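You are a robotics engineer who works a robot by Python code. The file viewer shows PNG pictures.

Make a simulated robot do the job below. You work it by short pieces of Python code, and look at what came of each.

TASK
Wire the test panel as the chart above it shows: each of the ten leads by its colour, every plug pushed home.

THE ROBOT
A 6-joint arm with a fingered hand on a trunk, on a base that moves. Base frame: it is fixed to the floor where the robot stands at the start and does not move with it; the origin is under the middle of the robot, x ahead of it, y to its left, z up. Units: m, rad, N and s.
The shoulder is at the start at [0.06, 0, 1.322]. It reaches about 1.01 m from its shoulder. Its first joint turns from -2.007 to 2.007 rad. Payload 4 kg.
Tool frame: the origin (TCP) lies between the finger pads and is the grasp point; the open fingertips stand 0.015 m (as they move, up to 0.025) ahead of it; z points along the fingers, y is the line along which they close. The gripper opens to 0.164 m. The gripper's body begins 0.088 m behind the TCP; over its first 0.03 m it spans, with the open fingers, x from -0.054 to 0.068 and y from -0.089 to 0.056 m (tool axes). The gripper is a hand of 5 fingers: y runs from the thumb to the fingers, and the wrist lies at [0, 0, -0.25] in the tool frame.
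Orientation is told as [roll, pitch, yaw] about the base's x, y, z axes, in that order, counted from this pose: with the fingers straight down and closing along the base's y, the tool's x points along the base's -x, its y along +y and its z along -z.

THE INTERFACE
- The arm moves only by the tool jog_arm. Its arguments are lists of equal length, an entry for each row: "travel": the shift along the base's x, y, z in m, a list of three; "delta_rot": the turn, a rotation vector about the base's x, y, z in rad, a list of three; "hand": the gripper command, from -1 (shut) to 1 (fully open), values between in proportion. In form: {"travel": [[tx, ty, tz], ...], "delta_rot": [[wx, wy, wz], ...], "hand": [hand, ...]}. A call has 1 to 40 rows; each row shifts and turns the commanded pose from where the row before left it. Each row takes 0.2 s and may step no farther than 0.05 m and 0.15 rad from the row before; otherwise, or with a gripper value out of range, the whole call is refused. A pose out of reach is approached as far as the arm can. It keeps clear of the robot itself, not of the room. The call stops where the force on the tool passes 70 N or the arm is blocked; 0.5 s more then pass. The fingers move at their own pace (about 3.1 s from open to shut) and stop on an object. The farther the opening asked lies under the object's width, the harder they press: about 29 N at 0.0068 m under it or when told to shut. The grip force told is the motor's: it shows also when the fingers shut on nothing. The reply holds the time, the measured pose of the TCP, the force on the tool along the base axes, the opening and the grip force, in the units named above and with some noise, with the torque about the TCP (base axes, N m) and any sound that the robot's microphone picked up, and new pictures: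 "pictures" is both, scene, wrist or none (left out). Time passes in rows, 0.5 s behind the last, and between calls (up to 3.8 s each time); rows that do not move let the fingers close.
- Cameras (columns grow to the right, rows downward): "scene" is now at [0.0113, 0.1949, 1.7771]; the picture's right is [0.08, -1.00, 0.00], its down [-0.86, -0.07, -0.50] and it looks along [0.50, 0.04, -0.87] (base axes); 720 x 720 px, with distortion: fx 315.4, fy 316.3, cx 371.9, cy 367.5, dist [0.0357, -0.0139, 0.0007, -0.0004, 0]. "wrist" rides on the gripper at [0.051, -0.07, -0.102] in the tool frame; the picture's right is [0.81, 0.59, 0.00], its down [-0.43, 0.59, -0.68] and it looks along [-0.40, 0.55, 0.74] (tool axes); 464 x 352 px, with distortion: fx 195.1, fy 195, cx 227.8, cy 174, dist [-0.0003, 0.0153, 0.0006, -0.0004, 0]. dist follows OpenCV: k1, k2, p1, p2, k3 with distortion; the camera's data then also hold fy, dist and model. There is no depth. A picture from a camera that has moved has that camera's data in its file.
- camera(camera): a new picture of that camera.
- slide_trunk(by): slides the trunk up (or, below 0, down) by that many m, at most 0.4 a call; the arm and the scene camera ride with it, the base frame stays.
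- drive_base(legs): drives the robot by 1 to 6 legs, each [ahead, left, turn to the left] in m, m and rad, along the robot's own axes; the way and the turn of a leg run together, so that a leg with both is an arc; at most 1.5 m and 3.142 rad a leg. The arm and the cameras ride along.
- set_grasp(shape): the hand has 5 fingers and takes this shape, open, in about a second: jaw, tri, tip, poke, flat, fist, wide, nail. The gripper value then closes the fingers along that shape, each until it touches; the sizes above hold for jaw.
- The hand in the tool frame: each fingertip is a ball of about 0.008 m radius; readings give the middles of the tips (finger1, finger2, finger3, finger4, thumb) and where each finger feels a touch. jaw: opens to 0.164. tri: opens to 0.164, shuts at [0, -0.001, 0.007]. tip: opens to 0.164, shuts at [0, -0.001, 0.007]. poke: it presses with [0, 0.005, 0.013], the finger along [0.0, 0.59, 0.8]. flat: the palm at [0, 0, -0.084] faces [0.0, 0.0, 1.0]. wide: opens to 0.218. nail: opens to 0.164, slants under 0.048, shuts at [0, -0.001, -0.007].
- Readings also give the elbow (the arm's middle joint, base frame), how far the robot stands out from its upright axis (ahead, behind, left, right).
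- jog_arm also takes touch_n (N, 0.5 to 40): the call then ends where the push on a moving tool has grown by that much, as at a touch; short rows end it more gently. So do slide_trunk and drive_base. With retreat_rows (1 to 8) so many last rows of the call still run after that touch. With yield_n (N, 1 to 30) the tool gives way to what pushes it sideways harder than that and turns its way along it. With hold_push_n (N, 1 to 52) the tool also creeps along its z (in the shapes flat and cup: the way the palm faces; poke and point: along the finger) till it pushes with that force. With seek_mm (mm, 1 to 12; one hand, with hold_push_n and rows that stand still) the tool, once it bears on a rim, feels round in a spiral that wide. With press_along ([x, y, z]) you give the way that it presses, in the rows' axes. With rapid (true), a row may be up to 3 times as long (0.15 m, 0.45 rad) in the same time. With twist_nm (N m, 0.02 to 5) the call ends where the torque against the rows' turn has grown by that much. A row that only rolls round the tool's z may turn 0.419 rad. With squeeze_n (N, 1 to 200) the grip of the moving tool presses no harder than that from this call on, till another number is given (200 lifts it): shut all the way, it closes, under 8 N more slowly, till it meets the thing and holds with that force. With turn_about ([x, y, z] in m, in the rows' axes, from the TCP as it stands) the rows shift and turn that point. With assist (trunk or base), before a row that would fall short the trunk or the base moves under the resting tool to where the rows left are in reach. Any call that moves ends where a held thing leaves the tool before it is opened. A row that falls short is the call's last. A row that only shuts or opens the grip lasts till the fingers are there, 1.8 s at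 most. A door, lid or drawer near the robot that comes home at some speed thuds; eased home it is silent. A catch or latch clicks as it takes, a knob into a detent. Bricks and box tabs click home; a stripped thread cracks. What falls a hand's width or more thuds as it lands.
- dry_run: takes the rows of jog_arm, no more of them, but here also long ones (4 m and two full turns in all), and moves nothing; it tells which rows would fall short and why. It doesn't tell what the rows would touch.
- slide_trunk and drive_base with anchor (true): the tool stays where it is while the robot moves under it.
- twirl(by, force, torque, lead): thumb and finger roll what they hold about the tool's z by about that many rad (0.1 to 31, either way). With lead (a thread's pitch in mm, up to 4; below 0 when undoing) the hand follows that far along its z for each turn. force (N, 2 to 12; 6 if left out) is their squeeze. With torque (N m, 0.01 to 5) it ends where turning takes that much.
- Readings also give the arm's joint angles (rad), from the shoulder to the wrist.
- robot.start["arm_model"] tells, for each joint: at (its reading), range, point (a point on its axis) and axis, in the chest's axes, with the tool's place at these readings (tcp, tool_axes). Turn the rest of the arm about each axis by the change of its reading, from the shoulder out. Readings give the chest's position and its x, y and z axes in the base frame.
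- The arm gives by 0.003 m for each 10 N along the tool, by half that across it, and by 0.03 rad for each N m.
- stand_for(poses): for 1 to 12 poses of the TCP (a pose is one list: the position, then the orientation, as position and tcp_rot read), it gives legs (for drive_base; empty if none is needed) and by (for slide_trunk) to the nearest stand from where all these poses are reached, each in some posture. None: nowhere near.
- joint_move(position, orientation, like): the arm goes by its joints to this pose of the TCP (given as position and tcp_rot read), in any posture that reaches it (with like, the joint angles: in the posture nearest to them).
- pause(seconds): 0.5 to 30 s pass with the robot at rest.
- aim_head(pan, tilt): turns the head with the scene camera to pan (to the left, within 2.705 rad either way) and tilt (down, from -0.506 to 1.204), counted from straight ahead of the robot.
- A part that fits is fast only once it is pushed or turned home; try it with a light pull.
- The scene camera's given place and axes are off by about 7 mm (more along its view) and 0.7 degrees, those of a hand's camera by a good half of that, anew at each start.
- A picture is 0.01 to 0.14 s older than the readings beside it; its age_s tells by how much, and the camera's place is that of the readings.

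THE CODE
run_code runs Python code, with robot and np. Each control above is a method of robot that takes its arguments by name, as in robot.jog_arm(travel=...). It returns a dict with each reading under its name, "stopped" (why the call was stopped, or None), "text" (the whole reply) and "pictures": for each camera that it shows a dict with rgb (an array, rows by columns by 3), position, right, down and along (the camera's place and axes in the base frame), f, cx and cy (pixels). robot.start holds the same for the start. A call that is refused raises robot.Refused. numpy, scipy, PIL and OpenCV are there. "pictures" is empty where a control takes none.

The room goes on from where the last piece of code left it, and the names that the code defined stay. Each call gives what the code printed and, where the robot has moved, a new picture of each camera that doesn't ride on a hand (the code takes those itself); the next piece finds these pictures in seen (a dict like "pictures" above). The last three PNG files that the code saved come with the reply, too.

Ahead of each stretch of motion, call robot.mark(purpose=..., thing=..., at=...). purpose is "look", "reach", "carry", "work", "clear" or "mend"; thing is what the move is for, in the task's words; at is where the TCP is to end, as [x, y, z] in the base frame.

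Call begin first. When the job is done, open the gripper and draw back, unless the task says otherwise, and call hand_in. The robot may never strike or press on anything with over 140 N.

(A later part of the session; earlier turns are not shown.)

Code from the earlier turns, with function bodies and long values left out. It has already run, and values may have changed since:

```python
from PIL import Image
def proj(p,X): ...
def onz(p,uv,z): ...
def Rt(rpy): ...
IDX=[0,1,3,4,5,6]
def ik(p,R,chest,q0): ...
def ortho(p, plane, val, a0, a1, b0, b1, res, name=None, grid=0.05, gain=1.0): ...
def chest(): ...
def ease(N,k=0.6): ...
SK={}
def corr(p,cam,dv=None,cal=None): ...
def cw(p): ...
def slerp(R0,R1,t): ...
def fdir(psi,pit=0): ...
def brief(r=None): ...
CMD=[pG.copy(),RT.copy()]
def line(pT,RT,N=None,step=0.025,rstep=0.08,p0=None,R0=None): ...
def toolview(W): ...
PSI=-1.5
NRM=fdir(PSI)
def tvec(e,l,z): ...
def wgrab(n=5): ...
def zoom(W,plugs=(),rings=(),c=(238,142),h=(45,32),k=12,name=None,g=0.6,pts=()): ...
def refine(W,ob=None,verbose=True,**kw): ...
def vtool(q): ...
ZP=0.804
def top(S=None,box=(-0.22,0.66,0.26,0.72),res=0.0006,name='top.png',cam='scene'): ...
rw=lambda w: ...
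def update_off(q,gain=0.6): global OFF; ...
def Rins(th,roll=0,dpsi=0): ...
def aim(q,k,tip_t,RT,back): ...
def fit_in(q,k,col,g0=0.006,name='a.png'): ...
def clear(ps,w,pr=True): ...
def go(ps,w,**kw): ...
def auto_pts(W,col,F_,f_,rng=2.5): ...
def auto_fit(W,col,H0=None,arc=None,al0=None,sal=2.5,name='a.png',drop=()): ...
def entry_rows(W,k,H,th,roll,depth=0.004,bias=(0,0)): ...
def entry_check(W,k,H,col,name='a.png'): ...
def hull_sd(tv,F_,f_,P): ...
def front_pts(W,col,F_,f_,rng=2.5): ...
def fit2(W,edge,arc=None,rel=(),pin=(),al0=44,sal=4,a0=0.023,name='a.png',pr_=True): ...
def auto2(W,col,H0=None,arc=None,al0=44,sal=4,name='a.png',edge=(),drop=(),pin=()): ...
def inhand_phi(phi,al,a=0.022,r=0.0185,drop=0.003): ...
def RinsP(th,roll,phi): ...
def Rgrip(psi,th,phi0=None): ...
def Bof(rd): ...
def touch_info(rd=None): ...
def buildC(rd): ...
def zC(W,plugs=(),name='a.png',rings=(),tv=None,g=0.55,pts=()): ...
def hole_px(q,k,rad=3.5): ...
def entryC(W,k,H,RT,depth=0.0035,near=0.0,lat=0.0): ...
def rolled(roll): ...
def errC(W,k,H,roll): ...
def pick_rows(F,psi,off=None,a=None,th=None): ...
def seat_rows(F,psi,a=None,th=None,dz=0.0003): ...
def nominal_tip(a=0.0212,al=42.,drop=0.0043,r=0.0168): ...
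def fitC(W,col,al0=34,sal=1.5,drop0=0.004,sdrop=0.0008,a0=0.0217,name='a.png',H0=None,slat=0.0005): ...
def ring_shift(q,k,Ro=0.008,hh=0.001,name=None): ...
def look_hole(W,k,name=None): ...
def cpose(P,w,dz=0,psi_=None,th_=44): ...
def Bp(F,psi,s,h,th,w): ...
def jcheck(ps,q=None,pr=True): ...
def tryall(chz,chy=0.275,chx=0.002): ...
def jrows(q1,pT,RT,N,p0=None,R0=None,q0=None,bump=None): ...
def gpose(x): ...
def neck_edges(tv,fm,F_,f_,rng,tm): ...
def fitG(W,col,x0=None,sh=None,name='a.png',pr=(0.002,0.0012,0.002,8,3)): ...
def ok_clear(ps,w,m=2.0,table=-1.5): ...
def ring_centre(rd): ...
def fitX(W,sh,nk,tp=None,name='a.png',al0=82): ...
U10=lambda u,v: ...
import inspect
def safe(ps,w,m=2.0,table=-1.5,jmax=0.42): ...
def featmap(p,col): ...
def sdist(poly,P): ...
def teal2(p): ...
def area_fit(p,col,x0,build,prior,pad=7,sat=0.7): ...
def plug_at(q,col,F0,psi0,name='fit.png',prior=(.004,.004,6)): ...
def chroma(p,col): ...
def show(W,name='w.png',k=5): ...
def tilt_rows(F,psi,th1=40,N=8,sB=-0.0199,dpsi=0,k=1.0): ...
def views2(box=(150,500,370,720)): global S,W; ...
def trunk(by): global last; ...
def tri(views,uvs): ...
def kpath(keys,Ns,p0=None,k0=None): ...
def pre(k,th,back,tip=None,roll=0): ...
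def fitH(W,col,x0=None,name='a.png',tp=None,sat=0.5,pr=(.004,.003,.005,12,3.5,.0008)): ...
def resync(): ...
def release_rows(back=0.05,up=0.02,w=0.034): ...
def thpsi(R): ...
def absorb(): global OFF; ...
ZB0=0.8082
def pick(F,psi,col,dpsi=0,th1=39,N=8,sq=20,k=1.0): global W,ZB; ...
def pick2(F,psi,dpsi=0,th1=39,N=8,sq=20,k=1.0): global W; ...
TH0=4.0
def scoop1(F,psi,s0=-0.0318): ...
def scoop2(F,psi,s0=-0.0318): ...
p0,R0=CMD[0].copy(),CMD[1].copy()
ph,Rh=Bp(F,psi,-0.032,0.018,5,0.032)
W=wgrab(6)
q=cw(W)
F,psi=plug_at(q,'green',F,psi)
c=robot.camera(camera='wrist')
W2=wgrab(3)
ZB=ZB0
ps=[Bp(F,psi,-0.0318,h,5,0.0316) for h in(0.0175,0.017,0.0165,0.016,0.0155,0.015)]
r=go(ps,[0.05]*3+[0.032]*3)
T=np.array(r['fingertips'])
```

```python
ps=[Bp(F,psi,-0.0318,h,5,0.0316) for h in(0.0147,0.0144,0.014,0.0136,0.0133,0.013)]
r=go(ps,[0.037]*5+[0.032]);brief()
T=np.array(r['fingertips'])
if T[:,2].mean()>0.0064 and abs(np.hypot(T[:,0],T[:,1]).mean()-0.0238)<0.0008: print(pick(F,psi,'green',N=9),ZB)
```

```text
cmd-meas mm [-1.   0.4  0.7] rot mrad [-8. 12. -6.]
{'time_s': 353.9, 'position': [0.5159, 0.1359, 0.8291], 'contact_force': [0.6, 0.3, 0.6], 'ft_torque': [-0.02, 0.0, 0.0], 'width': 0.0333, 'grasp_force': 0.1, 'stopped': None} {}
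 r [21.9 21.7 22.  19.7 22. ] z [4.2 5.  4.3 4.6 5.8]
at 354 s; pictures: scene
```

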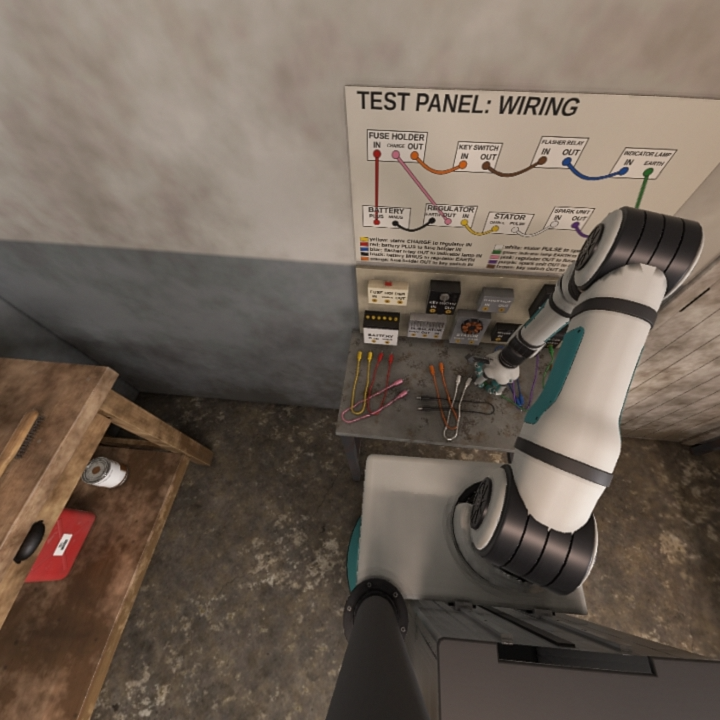

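```python
ps=[Bp(F,psi,-0.0318,h,5,0.0316) for h in(0.0128,0.0126,0.0124,0.0122)]
r=go(ps,[0.040]*2+[0.032]*2,squeeze_n=20);brief()
T=np.array(r['fingertips'])
if T[:,2].mean()>0.0064 and abs(np.hypot(T[:,0],T[:,1]).mean()-0.0238)<0.0008: print(pick(F,psi,'green',N=9),ZB)
```

```text
cmd-meas mm [ 1.4  0.1 -0.9] rot mrad [-8. 12. -6.]
{'time_s': 356.2, 'position': [0.5135, 0.1362, 0.8299], 'contact_force': [-0.1, 0.2, 0.2], 'ft_torque': [0.01, 0.01, -0.03], 'width': 0.0319, 'grasp_force': 0.1, 'stopped': None} {}
 r [22.8 23.4 23.3 23.5 24.5] z [6.2 5.9 7.6 6.7 6.1]
   cmd-meas mm [ 0.5  1.  -0.9] rot mrad [-6. 10. -9.]
[0.5145, 0.1354, 0.8176] [0.3, 0.5, 6.9] 5.91
T [-18.9 -13.6   7.6] [-19.5  14.5   6.4] r [22.8 23.4 23.3 24.3 24.5] g 0.1 | o1 [-1.5 -1.6  8.8]
   cmd-meas mm [ 2.  -0.6  0.8] rot mrad [-1.  3. -8.]
[0.5175, 0.142, 0.8181] [0.2, -0.2, -0.2] 0.0285
T [-14.5 -11.9   5.1] [-14.9  10.9   4. ] r [18.  15.  18.8 18.4 17.7] g 4.6 | o1 [-3.1 -0.2  4.3] | o3 [3.5 6.4 0.1] | o4 [ 4.2 -5.1  1.8]
clearance mm {'table': (np.float64(1.8), 8)} of 9
rows 9 max joint step 0.23 ik err 0.0000 q end [ 0.63  1.09  1.91  1.5   0.68 -1.02] j5 min 0.26 j6 -1.02 -0.04
   cmd-meas mm [1.1 1.5 1.3] rot mrad [-1.  7. -3.]
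[0.5141, 0.1351, 0.8231] [-0.8, 0.6, 0.4] 0.0273
T [-12.3 -10.9   3.5] [-12.2  11.3   5.2] r [17.8 12.1 16.4 16.6 14.7] g 7.0 | o1 [-1.7  0.5  6.8] | o2 [-0.8  5.9  2.9] | o3 [3.8 4.6 0.5] | o4 [ 3.2 -5.7  0. ]
   cmd-meas mm [1.  1.2 1.6] rot mrad [-1.  7. -3.]
[0.5142, 0.1354, 0.8231] [-0.5, 0.0, -0.4] 0.0273
T [-9.8 -9.7  2.2] [-10.3   9.5   1.5] r [17.6 10.  13.7 14.  11.1] g 20.1 | o1 [-1.6  0.2  7.9] | o2 [-0.8  4.4  3.5] | o3 [ 3.5  3.8 -0.8] | o4 [ 1.8 -3.3  1.4] | o5 [-2.  -5.   1.5]
True 0.808683
at 363 s; pictures: scene, w.png
```

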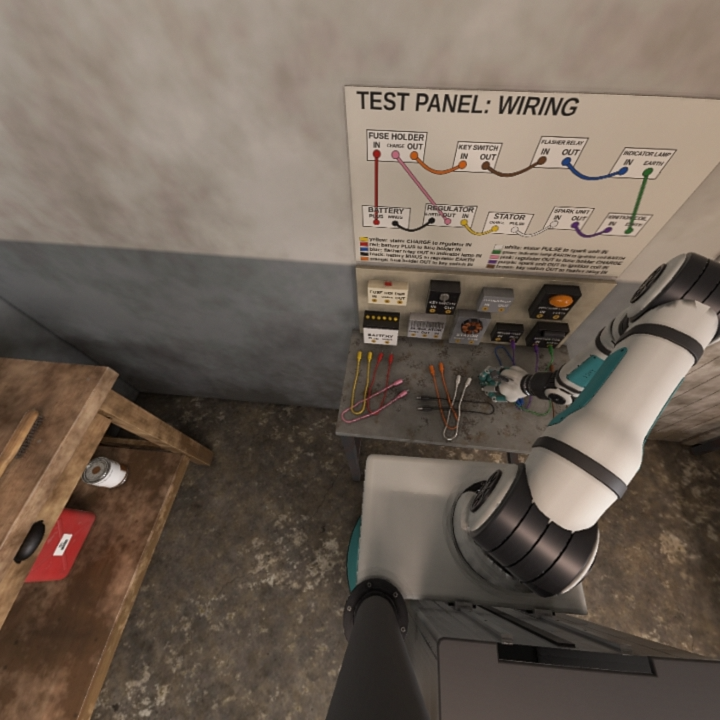

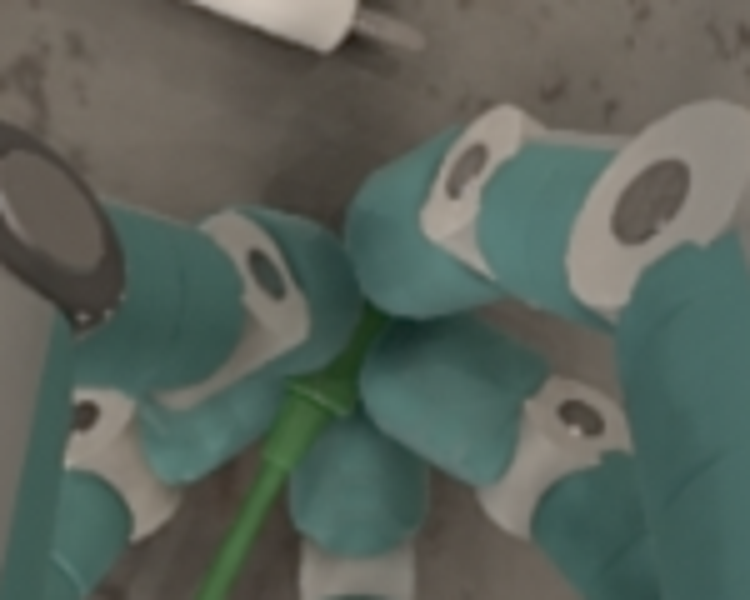

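```python
ZB=ZB0
pe,Re=pre('lampE',66,0.016,tvec(0.018,0.0013,0.028))
ps=kpath([(0.505,0.12,0.88,42,42),(0.485,0.06,0.99,24,50),(0.515,0.0,1.04,5,60),(*pe,PSI,66)],[4,5,5,6],k0=thpsi(CMD[1]))
if safe(ps,0.012):
    robot.mark(purpose='carry',thing='green plug',at=pe.tolist())
    r=go(ps,0.0);brief();touch_info()
    W=wgrab(6);look_hole(W,'lampE');G=fitH(W,'green',[-0.003,0.001,-0.003,50,0])
    Image.fromarray(np.clip(255*(W['rgbf']/255)**0.75,0,255).astype(np.uint8)).resize((928,704),Image.BICUBIC).save('w.png')
```

```text
clearance mm {'table': (np.float64(8.3), 0)} of 20
rows 20 max joint step 0.09 ik err 0.0000 q end [ 0.76  0.86  2.06  2.33  0.99 -1.08] j5 min 0.68 j6 -1.08 -0.94
   cmd-meas mm [-0.1 -0.3  1.4] rot mrad [4. 7. 0.]
{'time_s': 367.1, 'position': [0.5953, -0.0209, 0.9945], 'contact_force': [0.3, 0.2, 0.0], 'ft_torque': [0.02, 0.01, 0.02], 'width': 0.0257, 'grasp_force': 20.1, 'stopped': None} {'touch': [[0.0127, -0.0061, 0.0124], [0.0061, 0.004, 0.0061], [-0.0045, 0.0081, 0.0017], [-0.0108, -0.0031, 0.003], [-0.0014, -0.0062, 0.0033]]}
 r [16.8 10.4 14.8 14.8 10. ] z [3.5 0.2 3.  3.3 0.3]
T [-11.1  -9.9   3. ] [-10.6  10.3   3.3] r [16.8 10.4 14.8 14.8 10. ] g 20.1 | o1 [-2.8  0.9  8.9] | o2 [0.7 4.  5.9] | o3 [ 4.3  3.5 -1.3] | o4 [ 1.3 -4.  -0.3] | o5 [-1.8 -3.4  3. ]
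ring [-1.3 -3.8] [0.11 0.11] 61 hole [-1.2 -3.5] 29
refine ['lampIN', 'spIN', 'lampE'] [ 0.7  2.3  0.8 -0.5  0.7  0.1] max res 0.9
shoulder [-7.1  1.2 -0.3] alpha 41.4 yaw -0.9 D 11.9 tip [22.1  0.6 25.5] sd [1.4 1.1 1.8] a 17.9 [ 1.3  1.1  0.4 -1.9 -1.8] dil 0.16
at 367 s; pictures: scene, a.png, w.png
```

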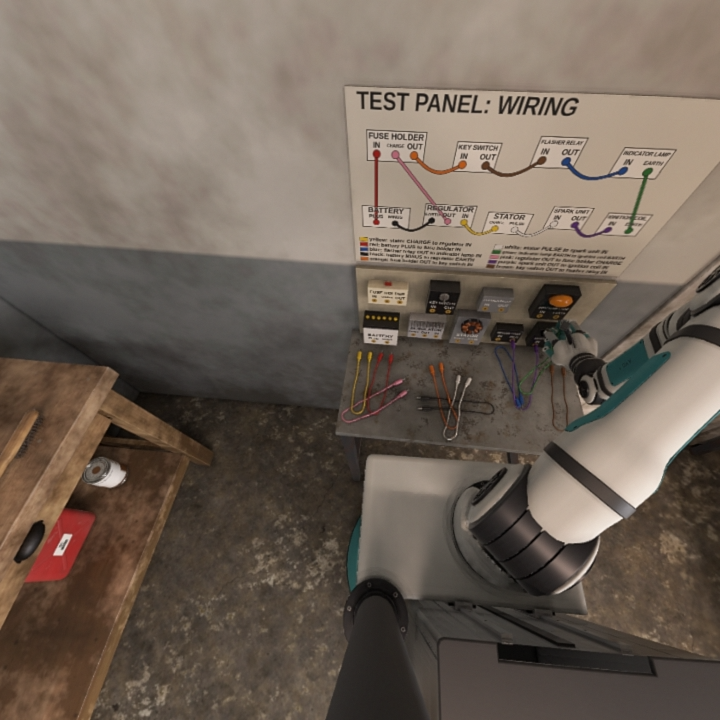

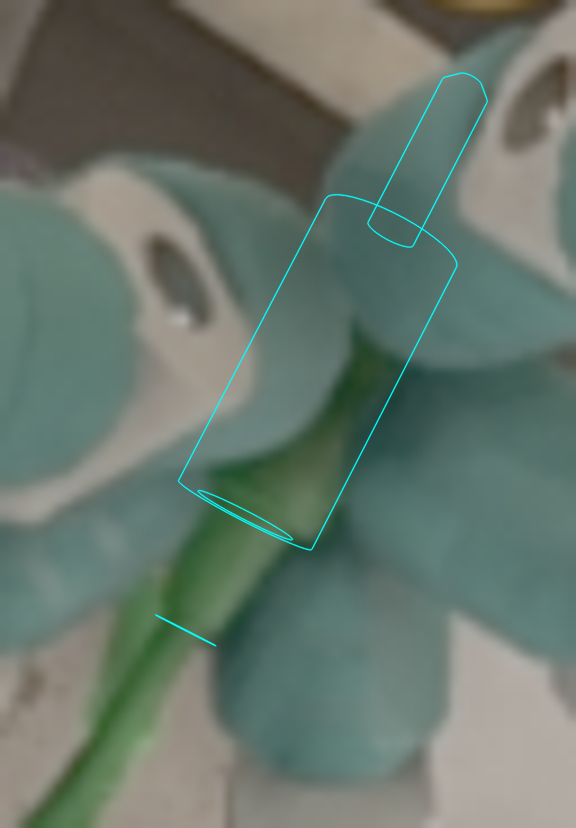

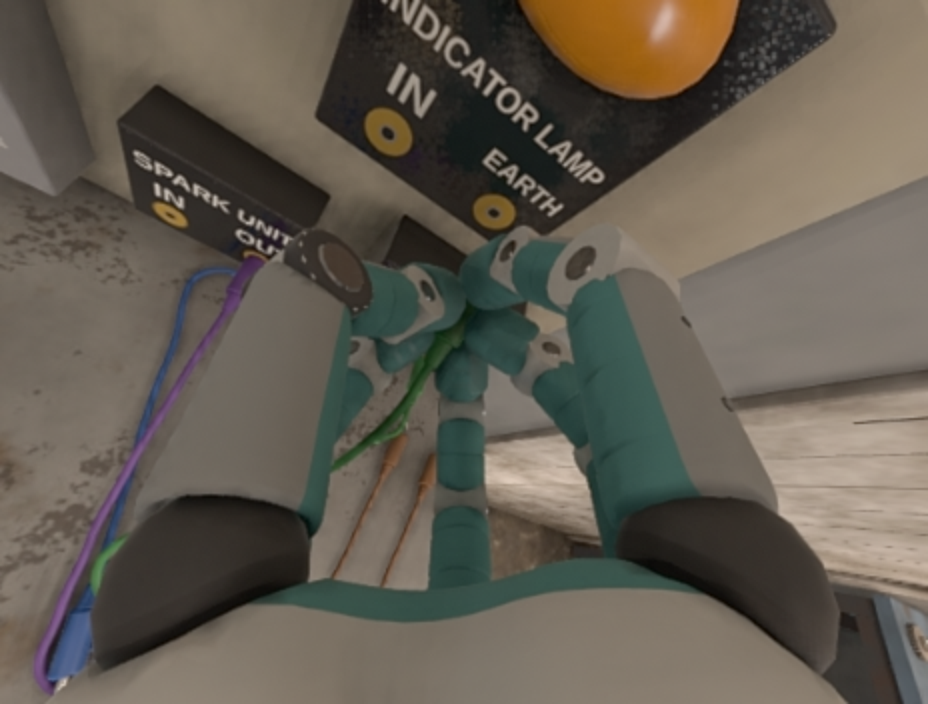

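```python
q=W['q'];G2=fitG(W,'green',name=None);tip=tvec(0.0232,0.001,0.025);f_=tvec(np.cos(np.radians(40)),0,np.sin(np.radians(40)))
for th_ in(52,56,60,64):
    RT=Rins(th_,0);print(th_,clear([(aim(q,'lampE',tip-0.002*f_,RT,0.0),RT)],0.012,pr=False))
for th_,ro in((72,0),(78,0),(72,20),(78,20)):
    RT=Rins(th_,ro);print(th_,ro,clear([(aim(q,'lampE',tvec(0.008,0.001,0.028),RT,-0.012),RT)],0.009,pr=False))
```

```text
shoulder [-5.8 -0.6  2.5] alpha 35.3 yaw 1.4 D 12.1 tip [26.   0.3 25. ] sd up 1.3 lat 1.5 a_pair 28.7 below 3.6 6 [ 0.1 -0.6 -0.1 -0.9]
52 {'lampIN': (np.float64(6.0), 0), 'dome': (np.float64(-2.0), 0)}
56 {'lampIN': (np.float64(7.5), 0), 'dome': (np.float64(1.1), 0)}
60 {'lampIN': (np.float64(9.0), 0), 'dome': (np.float64(4.2), 0)}
64 {'lampIN': (np.float64(10.4), 0), 'dome': (np.float64(7.3), 0)}
72 0 {'lampIN': (np.float64(-1.3), 0), 'dome': (np.float64(-3.5), 0)}
78 0 {'lampIN': (np.float64(-0.4), 0), 'dome': (np.float64(1.6), 0)}
72 20 {'lampIN': (np.float64(-1.4), 0), 'dome': (np.float64(-2.7), 0)}
78 20 {'lampIN': (np.float64(-0.4), 0), 'dome': (np.float64(2.6), 0)}
at 367 s; pictures: none, as the robot has not moved
```

```python
tip=tvec(0.024,0.0007,0.025);f_=tvec(np.cos(np.radians(38)),0,np.sin(np.radians(38)))
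RT=Rins(58,0);p1=aim(q,'lampE',tip-0.002*f_,RT,0.005)
ps=line(p1,RT,N=4)+[(p1+d*NRM,RT) for d in(0.002,0.004,0.006,0.0075,0.009,0.009)]
r=go(ps,0.0,touch_n=2.5,squeeze_n=14);brief();touch_info()
W=wgrab(6);look_hole(W,'lampE');G=fitH(W,'green',[-0.006,0.001,0.0,40,0],name=None);errC(W,'lampE',G,0);errC(W,'lampE',dict(tip=tip,f=f_),0);zoom(W['q'],[],rings=[SK['lampE']],c=(236,140),h=(40,44),k=10,g=0.5,name='a.png');
```

```text
cmd-meas mm [0.  0.7 2.1] rot mrad [10.  6.  0.]
{'time_s': 369.4, 'position': [0.6124, -0.0208, 0.9951], 'contact_force': [-0.3, -0.7, -1.2], 'ft_torque': [0.02, 0.03, -0.06], 'width': 0.0257, 'grasp_force': 14.1, 'stopped': "stopped in row 9: the force on the tool changed by as much as was asked; the commanded pose now lies on the row's line, as far along as the tool got"} {'touch': [[0.0134, -0.0051, 0.0118], [0.003, 0.005, 0.0044], [-0.006, 0.0071, 0.0016], [-0.0107, -0.0018, 0.0039], [0.001, -0.0067, 0.0035]], 'stopped in row 9': "the force on the tool changed by as much as was asked; the commanded pose now lies on the row's line, as far along as the tool got"}
 r [17.2  9.6 14.8 16.5 12.2] z [ 3.8 -0.1  3.   4.1  2. ]
T [-11.1  -9.9   3. ] [-13.5   9.4   4.1] r [17.2  9.6 14.8 16.5 12.2] g 14.1 | o1 [-2.7  3.5  8. ] | o2 [-1.8  3.4  4.5] | o3 [ 3.2  5.  -1.4] | o4 [ 3.9 -4.4 -0.2] | o5 [-1.  -5.4  1.5]
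ring [-0.8 -2.3] [0.19 0.17] 32 hole [1.5 4.3] 10
refine ['lampIN', 'spIN', 'lampE'] [ 0.5  1.1  1.2 -0.4  0.8  0.3] max res 1.3
shoulder [-7.2  1.8 -0.1] alpha 40.8 yaw -1.8 D 12.1 tip [22.4  0.6 25.4] sd [1.3 1.  1.6] a 17.9 [ 1.6  0.6  0.7 -2.  -0.8] dil 0.01
tip: in 1.4 up -2.0 left 0.1 | if on the face: up -0.1 left 1.0 | if at hole height: in -0.1 left 1.1 | B back 35.4 up -19.5 left -0.9 | plug pitch 17.4 yaw -1.6
tip: in 2.0 up -0.5 left 0.2 | if on the face: up 2.0 left 1.4 | if at hole height: in 1.6 left 0.4 | B back 35.4 up -19.5 left -0.9 | plug pitch 20.0 yaw 0.2
at 369 s; pictures: scene, a.png
```

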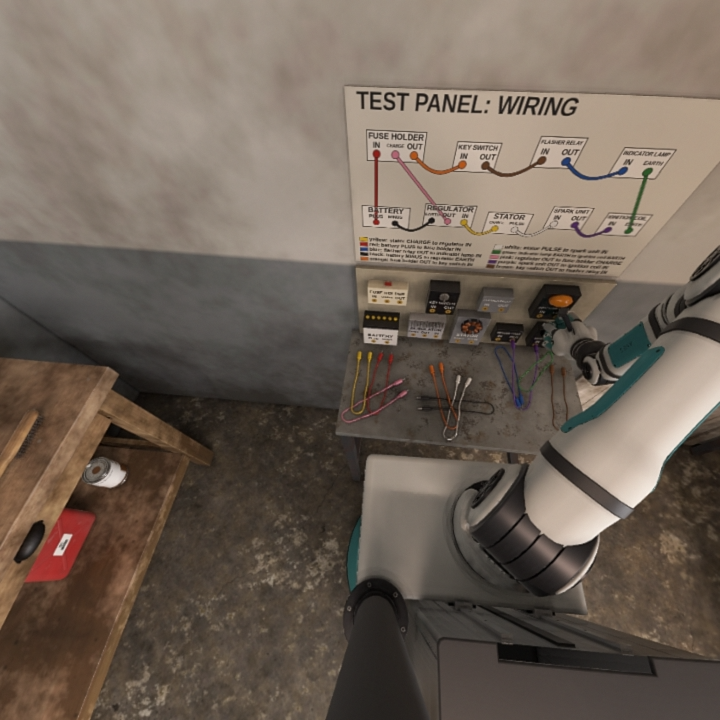

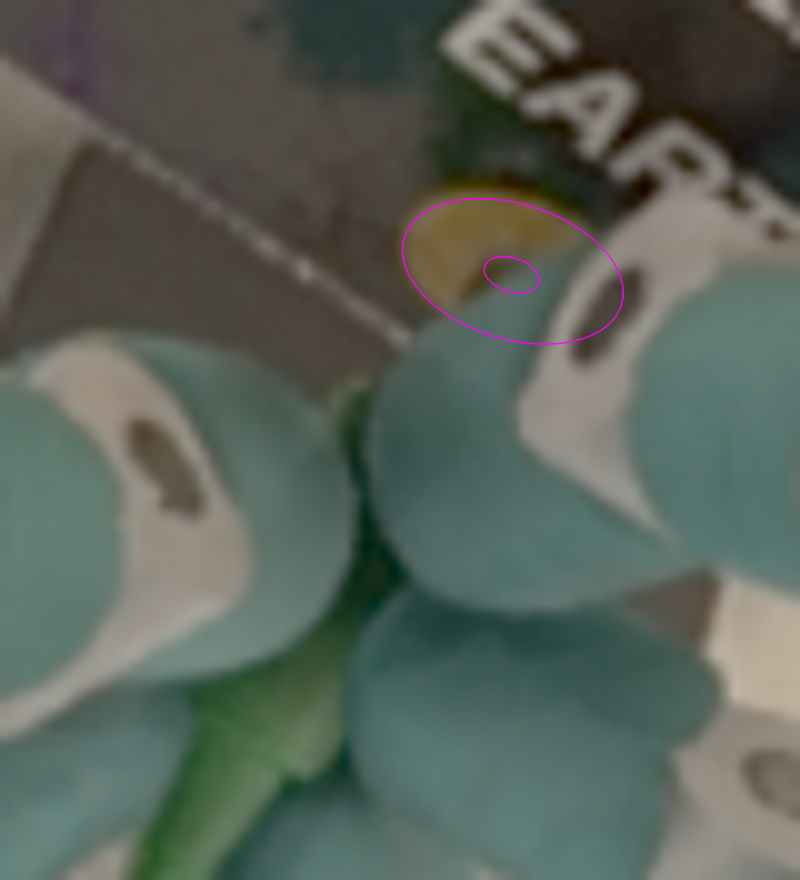

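```python
def level_rows(k,q,th1=77,N=8,over=0.0005):
    P,R=vtool(q);p0,R0=CMD[0].copy(),CMD[1].copy();R1=Rins(th1,0)
    d=SK[k]+[0,0,over]-R1@tvec(0.0015,0.001,0.001)-P;d=d-(d@NRM)*NRM;print('shift',(d*1e3).round(1))
    return [(p0+d*min(1,1.25*t),slerp(R0,R1,t)) for t in ease(N,0.3)]
ps=level_rows('lampE',W['q'])
robot.mark(purpose='work',thing='green plug',at=ps[-1][0].tolist())
r=go(ps,0.0,hold_push_n=4,press_along=NRM.tolist(),squeeze_n=12);brief();touch_info();resync()
W=wgrab(6);look_hole(W,'lampE');G=fitH(W,'green',[-0.003,0.001,-0.004,65,0],name=None);errC(W,'lampE',G,0);zoom(toolview(W),[gpose(G['x'])],c=(226,152),h=(36,46),k=10,g=0.5,name='a.png');
```

```text
shift [-0.  -0.4  6.4]
   cmd-meas mm [0. 0. 0.] rot mrad [4. 4. 1.]
{'time_s': 371.5, 'position': [0.6132, -0.02, 0.9998], 'contact_force': [-4.3, 0.2, -1.6], 'ft_torque': [-0.02, 0.05, 0.01], 'width': 0.0265, 'grasp_force': 12.0, 'stopped': None} {'touch': [None, [0.003, 0.0042, 0.0011], [-0.0055, 0.0054, 0.0023], [-0.0093, -0.003, 0.0006], None]}
 r [ 9.8  9.8 13.4 14.  12.1] z [ 0.6 -0.4  3.7  2.8  0.7]
T [-10.6  -8.2   3.7] [-10.8   9.    2.8] r [ 9.8  9.8 13.4 14.  12.1] g 12.0 | o2 [-1.9  4.3  1.5] | o3 [ 3.7  4.8 -1.4] | o4 [ 2.8 -3.2 -2.2]
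ring [ 0.8 -2.5] [0.24 0.18] 27 hole [-0.  -3.5] 10
refine ['lampIN', 'spIN', 'lampE'] [-0.6  1.4  1.4 -0.3  0.4  0.3] max res 1.0
shoulder [-3.8  1.  -0.8] alpha 64.2 yaw -1.1 D 11.9 tip [13.2  0.3 34.3] sd [2.4 1.5 1.4] a 21.6 [-0.3  0.1  0.5 -0.9  0.5] dil 0.39
tip: in 4.8 up 3.8 left -0.4 | if on the face: up 7.2 left 1.6 | if at hole height: in 10.2 left -2.7 | B back 30.7 up -12.1 left -0.4 | plug pitch 12.9 yaw -1.1
at 371 s; pictures: scene, a.png
```

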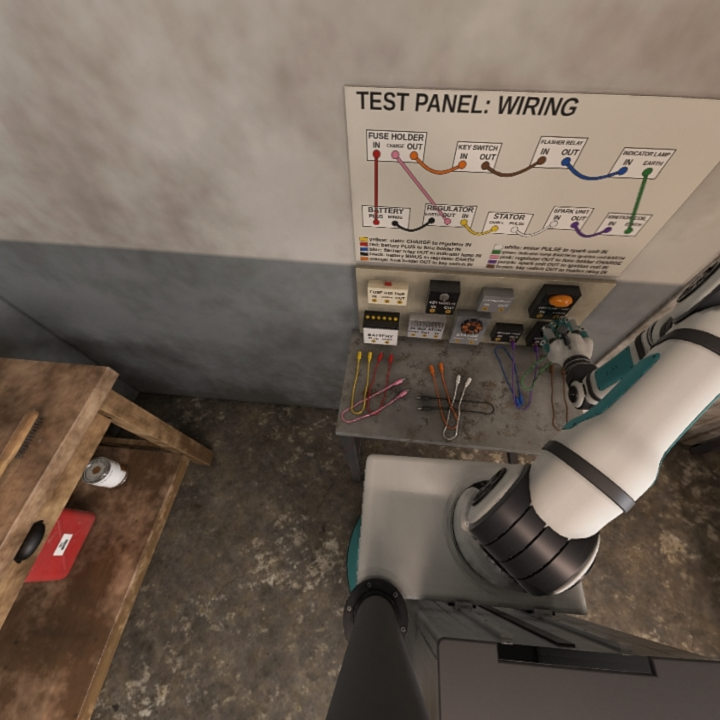

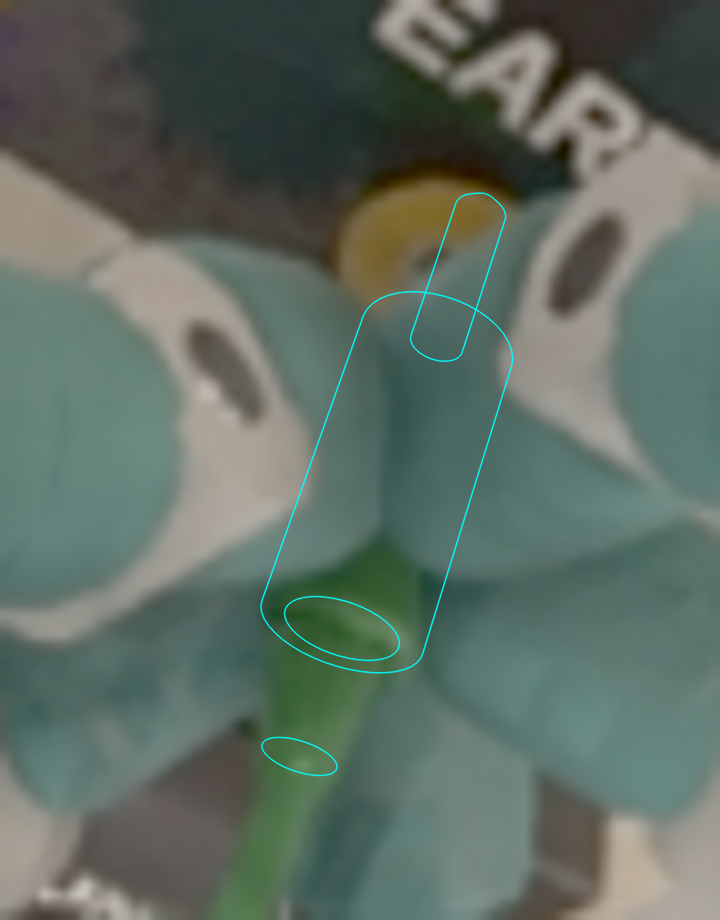

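```python
p0,R0=CMD[0].copy(),CMD[1].copy()
ps=[(p0+[0,0,0.001*min(i+1,3)],R0) for i in range(11)]
r=go(ps,0.0,hold_push_n=17,press_along=NRM.tolist(),squeeze_n=16);brief();touch_info()
W=wgrab(4);q=cw(W);print(vtool(q)[0]);zoom(q,[(SK['lampE'],NRM)],c=(226,152),h=(30,44),k=10,g=0.5,name='a.png');
```

```text
cmd-meas mm [0. 0. 0.] rot mrad [-4.  6.  2.]
{'time_s': 374.2, 'position': [0.6243, -0.0217, 1.0052], 'contact_force': [-12.6, 0.9, 0.0], 'ft_torque': [-0.03, 0.09, -0.01], 'width': 0.027, 'grasp_force': 16.4, 'stopped': None} {'mean force': [-11.05, -0.18, -0.87], 'touch': [[0.0024, -0.002, -0.0003], [0.0009, 0.0041, 0.0], [-0.0049, 0.0076, 0.0007], [-0.0086, -0.0026, 0.0008], [-0.002, -0.0058, 0.0007]], 'heard': 'snap'}
 r [ 8.3  8.5 12.4 13.9 10. ] z [-0.6  0.4  1.9  2.1  0.3]
T [-9.9 -7.5  1.9] [-10.7   8.9   2.1] r [ 8.3  8.5 12.4 13.9 10. ] g 16.4 | o1 [-5.4  1.   0.3] | o2 [-2.9  3.9 -0.4] | o3 [ 2.9  1.8 -1.2] | o4 [ 3.3 -3.8 -1.3] | o5 [-3.1 -3.4  0.4]
[ 0.6247 -0.0199  1.0046]
at 374 s; pictures: scene, a.png
```

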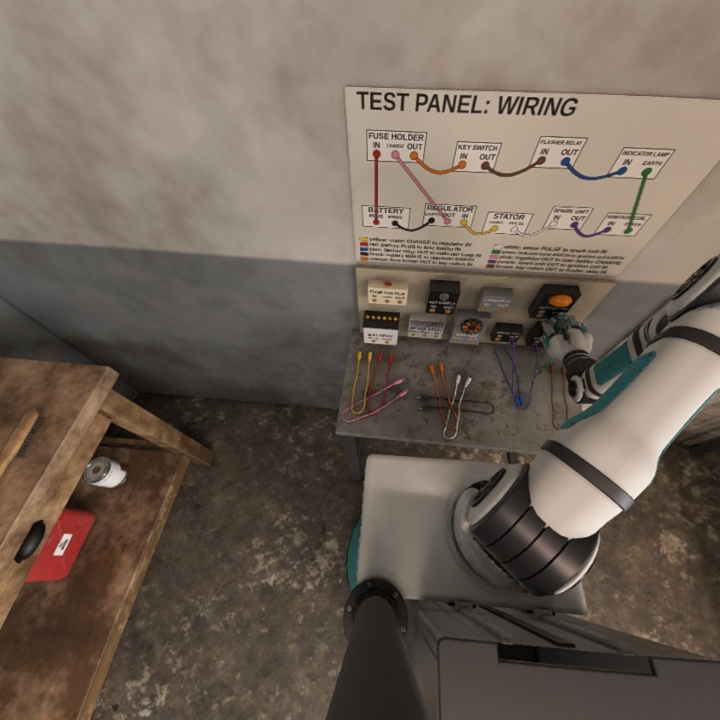

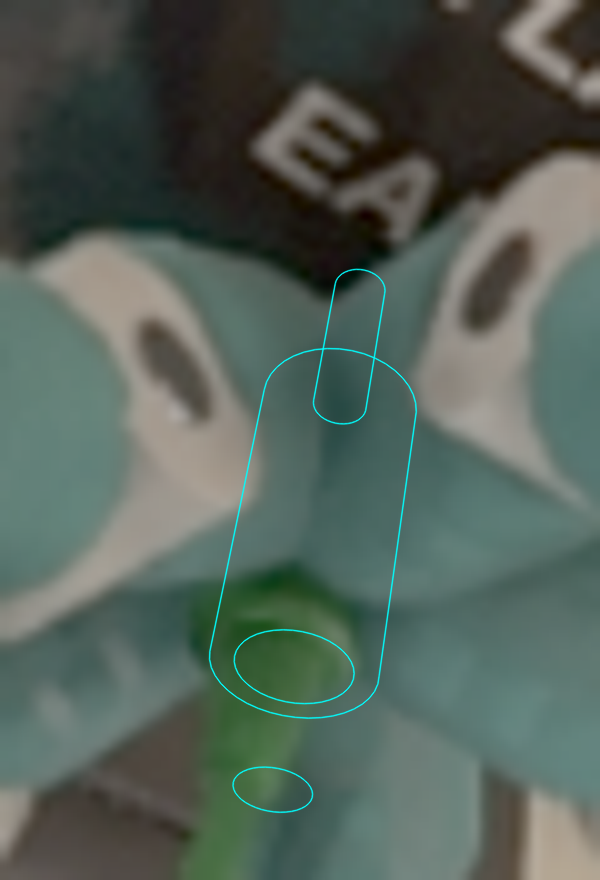

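```python
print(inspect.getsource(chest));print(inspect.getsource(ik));c0=chest();print(c0)
def seq(F,psi,k,dpsi=0):
    F=np.r_[F,ZP];ps=[Bp(F,psi,-0.032,0.022,5,0.032)]+scoop1(F,psi)[-1:]+tilt_rows(F,psi,N=9,dpsi=dpsi)[0]
    pe,Re=pre(k,58,0.01);ps+=line(pe,Re,N=14,p0=ps[-1][0],R0=ps[-1][1]);ps+=line(pe+[0.02,0,0.008],Rins(76,0),N=6,p0=pe,R0=Re);return ps
def test(ch,ps):
    q=np.array([0.5,0.5,0,2.0,0.3,0.5,1.0]);out=[]
    for i,(p,R) in enumerate(ps):
        q2,e=ik(p,R,ch,q)
        if i==0: q2,e=ik(p,R,ch,q2);q=q2
        out.append(np.r_[q2[IDX],e,np.abs(q2-q).max()]);q=q2
    J=np.array(out);return 'step %.2f err %.3f j3max %.2f j4 %.1f..%.1f j5 %.2f..%.2f j6 %.1f..%.1f'%(J[2:,-1].max(),J[:,-2].max(),J[:,2].max(),J[:,3].min(),J[:,3].max(),J[:,4].min(),J[:,4].max(),J[:,5].min(),J[:,5].max())
for z in(0.96,1.12,1.28):
    ch=(np.array([-0.02,0.58,z]),c0[1])
    for F_,ps_,k_,dp in[((0.535,0.182),-32,'spIN',15),((0.542,0.213),-12,'stPU',0),((0.511,0.405),-55,'regOUT',45),((0.446,0.346),95,'regE',0),((0.55,0.48),-8,'batP',12),((0.55,0.556),0,'regIN',12),((0.53,-0.09),-10,'flIN',0)]:
        print(z,k_,test(ch,seq(F_,ps_,k_,dp)))
```

```text
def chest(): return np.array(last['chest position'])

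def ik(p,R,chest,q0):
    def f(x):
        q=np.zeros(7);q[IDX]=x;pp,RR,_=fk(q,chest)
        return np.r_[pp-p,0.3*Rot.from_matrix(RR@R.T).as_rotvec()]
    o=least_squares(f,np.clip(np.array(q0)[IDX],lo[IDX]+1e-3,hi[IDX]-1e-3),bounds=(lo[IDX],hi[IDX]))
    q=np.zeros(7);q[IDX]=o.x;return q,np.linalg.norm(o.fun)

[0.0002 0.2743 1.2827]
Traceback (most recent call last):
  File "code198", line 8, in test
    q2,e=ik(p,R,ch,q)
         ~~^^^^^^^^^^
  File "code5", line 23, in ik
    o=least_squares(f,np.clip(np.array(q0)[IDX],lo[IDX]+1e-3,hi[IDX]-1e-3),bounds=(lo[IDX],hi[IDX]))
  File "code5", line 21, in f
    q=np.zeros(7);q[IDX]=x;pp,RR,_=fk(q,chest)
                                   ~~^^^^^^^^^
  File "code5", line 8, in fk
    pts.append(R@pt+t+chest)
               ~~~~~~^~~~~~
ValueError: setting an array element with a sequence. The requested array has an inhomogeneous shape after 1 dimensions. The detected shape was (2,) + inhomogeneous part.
at 374 s; pictures: none, as the robot has not moved
```

```python
for z in(0.96,1.12,1.28):
    ch=np.array([-0.02,0.58,z])
    for F_,ps_,k_,dp in[((0.535,0.182),-32,'spIN',15),((0.542,0.213),-12,'stPU',0),((0.511,0.405),-55,'regOUT',45),((0.446,0.346),95,'regE',0),((0.55,0.48),-8,'batP',12),((0.55,0.556),0,'regIN',12),((0.53,-0.09),-10,'flIN',0)]:
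        print(z,k_,test(ch,seq(F_,ps_,k_,dp)))
```

```text
0.96 spIN step 0.27 err 0.000 j3max 2.00 j4 0.0..1.9 j5 0.34..1.01 j6 -0.5..1.8
0.96 stPU step 0.20 err 0.000 j3max 2.02 j4 0.0..2.1 j5 0.38..1.00 j6 -0.7..1.4
0.96 regOUT step 1.20 err 0.000 j3max 2.43 j4 -0.3..2.4 j5 0.08..0.92 j6 -0.9..2.6
0.96 regE step 0.19 err 0.020 j3max 2.23 j4 0.1..2.5 j5 0.50..1.41 j6 -1.0..-0.4
0.96 batP step 0.43 err 0.013 j3max 2.44 j4 0.0..2.9 j5 0.21..1.00 j6 -1.2..1.8
0.96 regIN step 0.44 err 0.000 j3max 2.41 j4 0.0..2.3 j5 0.21..0.92 j6 -0.9..1.8
0.96 flIN step 0.17 err 0.182 j3max 0.33 j4 0.0..1.1 j5 1.31..1.41 j6 0.8..1.1
1.12 spIN step 0.61 err 0.000 j3max 1.97 j4 0.0..2.1 j5 0.19..1.01 j6 -0.7..1.8
1.12 stPU step 0.40 err 0.000 j3max 1.99 j4 0.0..2.2 j5 0.27..1.06 j6 -0.9..1.4
1.12 regOUT step 1.29 err 0.024 j3max 2.40 j4 -0.9..0.3 j5 -1.15..0.52 j6 1.7..3.0
1.12 regE step 0.23 err 0.000 j3max 2.13 j4 0.1..2.6 j5 0.61..1.27 j6 -1.2..-0.4
1.12 batP step 1.30 err 0.018 j3max 2.35 j4 0.0..2.9 j5 0.08..1.34 j6 -1.2..1.8
1.12 regIN step 1.28 err 0.000 j3max 2.37 j4 0.0..2.6 j5 0.07..1.13 j6 -1.1..1.8
1.12 flIN step 0.13 err 0.194 j3max 0.21 j4 0.0..1.3 j5 1.12..1.41 j6 0.4..1.1
1.28 spIN step 0.90 err 0.000 j3max 1.76 j4 0.0..2.4 j5 0.11..1.04 j6 -1.0..1.8
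1.28 stPU step 0.54 err 0.000 j3max 1.79 j4 0.1..2.4 j5 0.19..1.11 j6 -1.0..1.4
1.28 regOUT step 1.18 err 0.051 j3max 2.17 j4 -0.8..0.3 j5 -1.26..0.26 j6 1.8..3.0
1.28 regE step 0.23 err 0.000 j3max 1.89 j4 0.1..2.7 j5 0.37..1.30 j6 -1.2..-0.5
1.28 batP step 1.60 err 0.022 j3max 2.12 j4 0.0..2.9 j5 0.02..1.41 j6 -1.3..1.8
1.28 regIN step 0.88 err 0.000 j3max 2.14 j4 -0.7..0.2 j5 -1.22..0.25 j6 1.7..2.5
1.28 flIN step 0.12 err 0.177 j3max 0.21 j4 0.1..1.6 j5 0.83..1.23 j6 0.0..1.1
at 374 s; pictures: none, as the robot has not moved
```

```python
resync();CMD[0]+=0.002*NRM
ps0=release_rows();pT=np.array([0.53,-0.015,1.0])
ps=ps0+kpath([(0.56,-0.02,1.008,-1.5,68),(*pT,-5,45)],[3,5],p0=ps0[-1][0],k0=thpsi(CMD[1]))
print(ik(pT,ps[-1][1],np.array([0,0.274,0.96]),np.array([0.7,0,0,2.2,1.2,0.5,0])))
if safe(ps[2:],0.04):
    robot.mark(purpose='clear',thing='green plug',at=pT.tolist())
    r=go(ps[:4],0.040,squeeze_n=20);brief();W=wgrab(3);q=refine(W);fit_in(q,'lampE','green',0.001,name='b.png')
    r=go(ps[4:],0.040);brief()
    S,_=top(box=(-0.16,0.6,0.29,0.68),res=0.0006)
```

```text
(array([ 0.7425, -0.0613,  0.    ,  2.0737,  0.8218,  0.6269,  0.6694]), np.float64(1.6624706307985882e-10))
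clearance mm {'lampIN': (np.float64(9.7), 0), 'dome': (np.float64(1.9), 0)} of 10
rows 10 max joint step 0.14 ik err 0.0000 q end [ 0.74  0.62  2.21  2.19  0.56 -0.89] j5 min 0.56 j6 -1.15 -0.89
at 374 s; pictures: none, as the robot has not moved
```

```python
ws=[0.035,0.035,0.036,0.040]+[0.040]*8
if safe(ps[2:],ws[2:]):
    robot.mark(purpose='clear',thing='green plug',at=pT.tolist())
    r=go(ps[:4],ws[:4],squeeze_n=20);brief();W=wgrab(3);q=refine(W);fit_in(q,'lampE','green',0.001,name='b.png')
    r=go(ps[4:],0.040);brief()
    S,_=top(box=(-0.16,0.6,0.29,0.68),res=0.0006)
```

```text
clearance mm {'lampIN': (np.float64(10.1), 0), 'dome': (np.float64(2.8), 0)} of 10
rows 10 max joint step 0.14 ik err 0.0000 q end [ 0.74  0.62  2.21  2.19  0.56 -0.89] j5 min 0.56 j6 -1.15 -0.89
   cmd-meas mm [-1.1 -0.6  1. ] rot mrad [ 4. 12.  4.]
{'time_s': 375.5, 'position': [0.5986, -0.0203, 1.006], 'contact_force': [0.0, 0.7, -0.7], 'ft_torque': [0.03, -0.03, -0.01], 'width': 0.0393, 'grasp_force': 0.2, 'stopped': None} {}
 r [24.1 25.5 26.2 25.7 24.6] z [4.8 5.3 6.5 6.2 6.3]
refine ['spIN'] [-0.7  0.6 -0.4 -0.2 -0.4 -0.3] max res 0.4
gap,yaw,pitch (array([-0.0006, -0.2728, -1.563 ]), array([0.0003, 0.764 , 1.3835]), [28], 0.41)
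   cmd-meas mm [-2.3 -0.4 -0.1] rot mrad [ 6.  9. -1.]
{'time_s': 377.7, 'position': [0.5323, -0.0146, 1.0001], 'contact_force': [-0.9, -0.4, 0.3], 'ft_torque': [0.0, 0.01, 0.0], 'width': 0.0385, 'grasp_force': 0.0, 'stopped': None} {}
 r [27.5 27.3 27.7 27.6 28. ] z [7.  7.3 6.7 7.3 7.2]
at 378 s; pictures: scene, b.png, top.png
```

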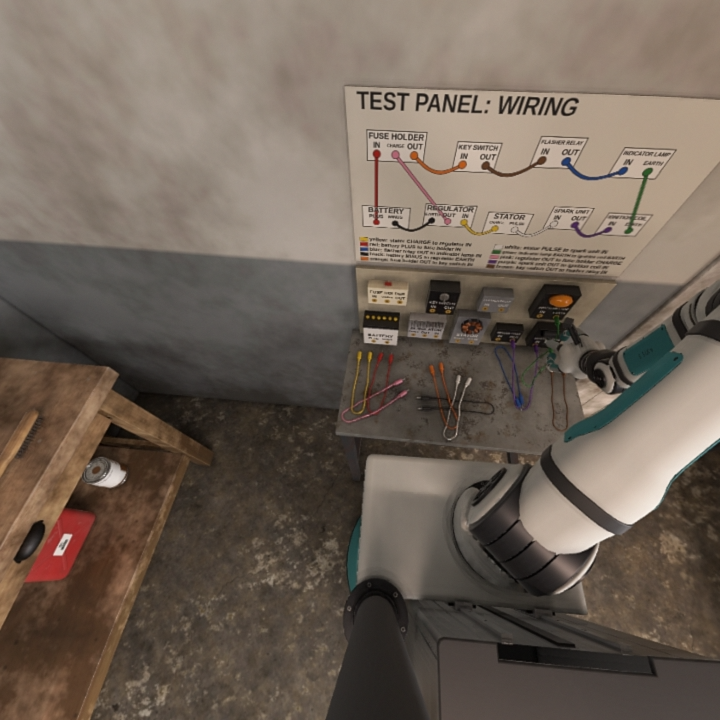

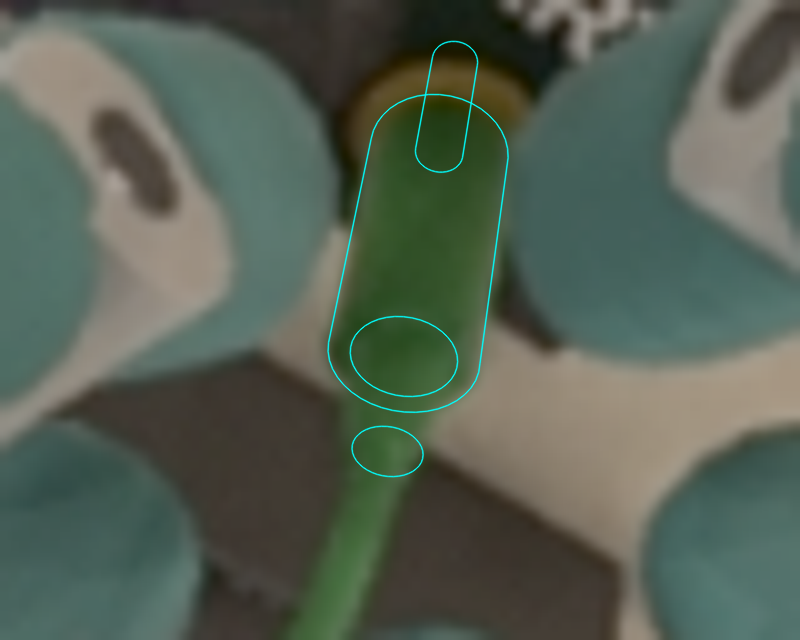

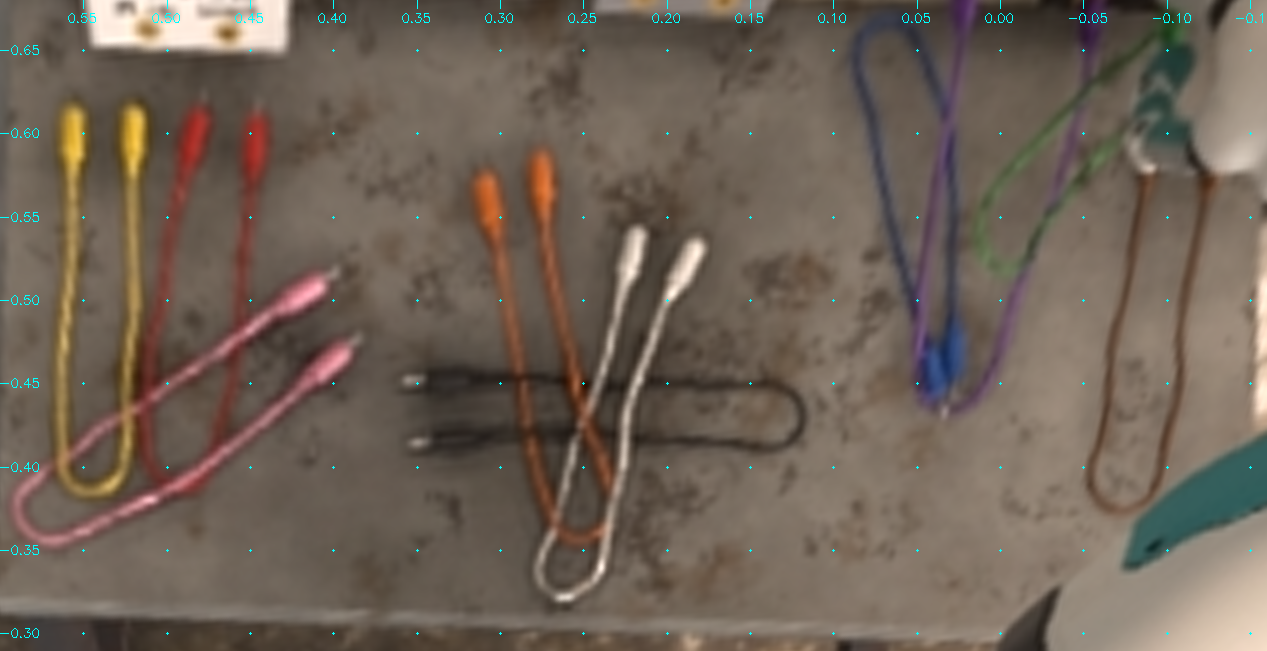

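```python
qS=corr(S,'scene')
for uv in[(210,462),(186,462),(130,620),(355,480)]: print(uv,onz(qS,np.array(uv,float),0.0))
for z in(0.75,0.85,0.9): print(z,onz(qS,np.array((113.,368)),z),onz(qS,np.array((3.,640)),z))
print(onz(qS,np.array((186.,460)),0.2),onz(qS,np.array((90.,715)),0.2))
```

```text
(210, 462) [0.3773 1.3701 0.    ]
(186, 462) [0.3695 1.4972 0.    ]
(130, 620) [-0.2913  1.4877  0.    ]
(355, 480) [0.3353 0.5854 0.    ]
0.75 [0.5197 1.4251 0.75  ] [-0.22    1.3315  0.75  ]
0.85 [0.468 1.327 0.85 ] [-0.196   1.2431  0.85  ]
0.9 [0.4422 1.278  0.9   ] [-0.184   1.1988  0.9   ]
[0.3375 1.3814 0.2   ] [-0.5169  1.3931  0.2   ]
at 378 s; pictures: none, as the robot has not moved
```

```python
robot.mark(purpose='reach',thing='white plug',at=[0.51,0.275,0.92])
last=r=robot.drive_base(legs=[[-0.024,0.29,0.0]]);print(r['robot x, y, heading'],r['position'],r['stopped'])
last=r=robot.slide_trunk(by=-0.08);print(r['chest position'],r['position'],r['stopped'])
z0=r['chest position'][2];print(ik(np.array(r['position']),Rt(r['tcp_rot']),chest()-[0,0,0.24],np.array(r['joint angles'])))
last=r=robot.slide_trunk(by=-0.24,anchor=True);print(r['chest position'],r['position'],r['stopped'],r['joint angles'],r['time_s'])
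last=r=robot.aim_head(pan=-0.5,tilt=0.98);print(r['head pan, tilt']);resync()
S,_=top(box=(-0.16,0.6,0.29,0.68),res=0.0006)
```

```text
[-0.0277, 0.5623, -0.0] [0.5079, 0.2731, 0.9996] None
[-0.0235, 0.5641, 1.2021] [0.5074, 0.2743, 0.9208] None
(array([0.7442, 0.0468, 0.    , 2.1825, 1.1255, 0.5001, 0.3132]), np.float64(8.670858998452586e-11))
[-0.0239, 0.5634, 0.9647] [0.5075, 0.2746, 0.9214] None [0.75, 0.054, 0.0, 2.178, 1.133, 0.503, 0.302] 385.4
[-0.497, 0.981]
at 387 s; pictures: scene, top.png
```

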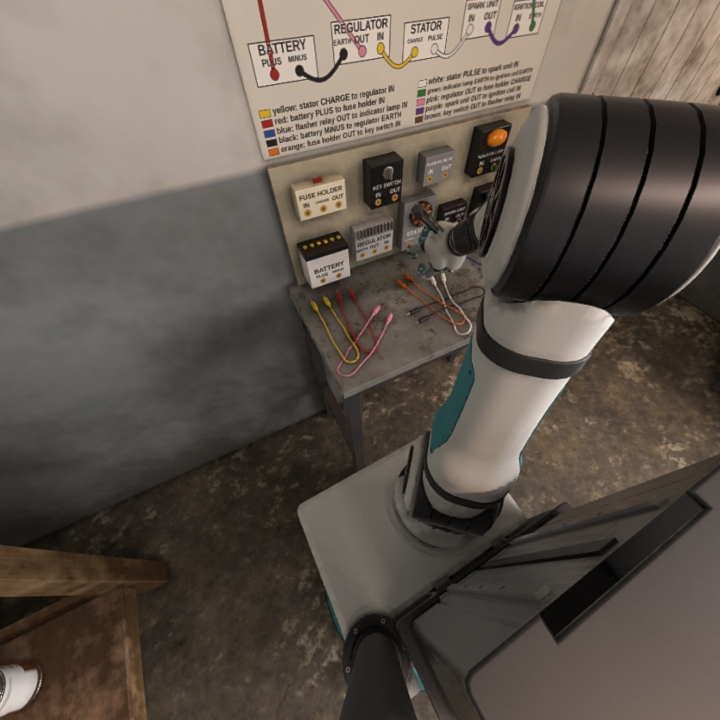

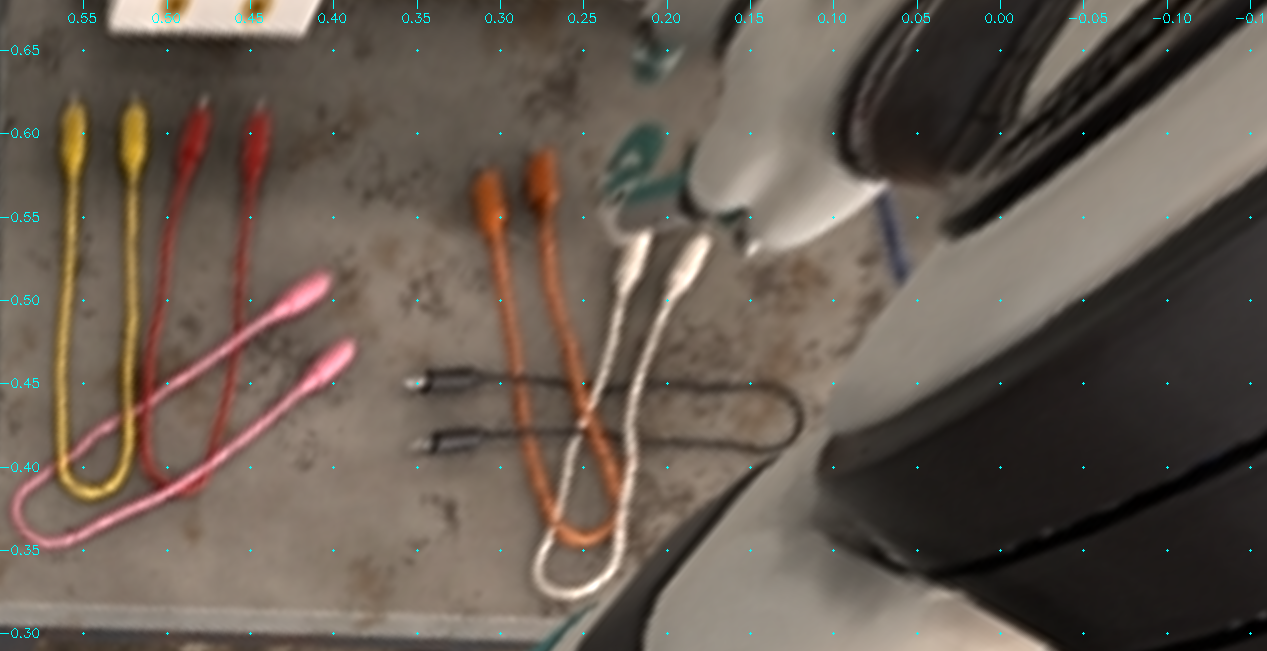

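```python
W=wgrab(6);q=refine(W);print({k:(np.round(v[0]-proj(cw(W),SK[k]),1)) for k,v in W['ob'].items()});print(vtool(q)[0]-vtool(cw(W))[0],thpsi(vtool(q)[1]),thpsi(CMD[1]))
Image.fromarray(np.clip(255*(W['rgbf']/255)**0.75,0,255).astype(np.uint8)).resize((1160,880),Image.BICUBIC).save('w.png')
ortho(corr(S,'scene'),'z',ZP,0.16,0.36,0.30,0.52,0.0002,'top.png',gain=1.4);
```

```text
refine ['regIN', 'stCH'] [ 1.7  1.9  1.4 -0.9  0.6  0.4] max res 0.7
{'regIN': array([-2. , -3.7]), 'stCH': array([-1.3, -2.4])}
[-0.0012 -0.0028 -0.0004] (np.float64(-4.994579171561375), np.float64(45.65322582897704)) (np.float64(-4.8502710909569196), np.float64(45.214914792438435))
at 387 s; pictures: w.png, top.png
```

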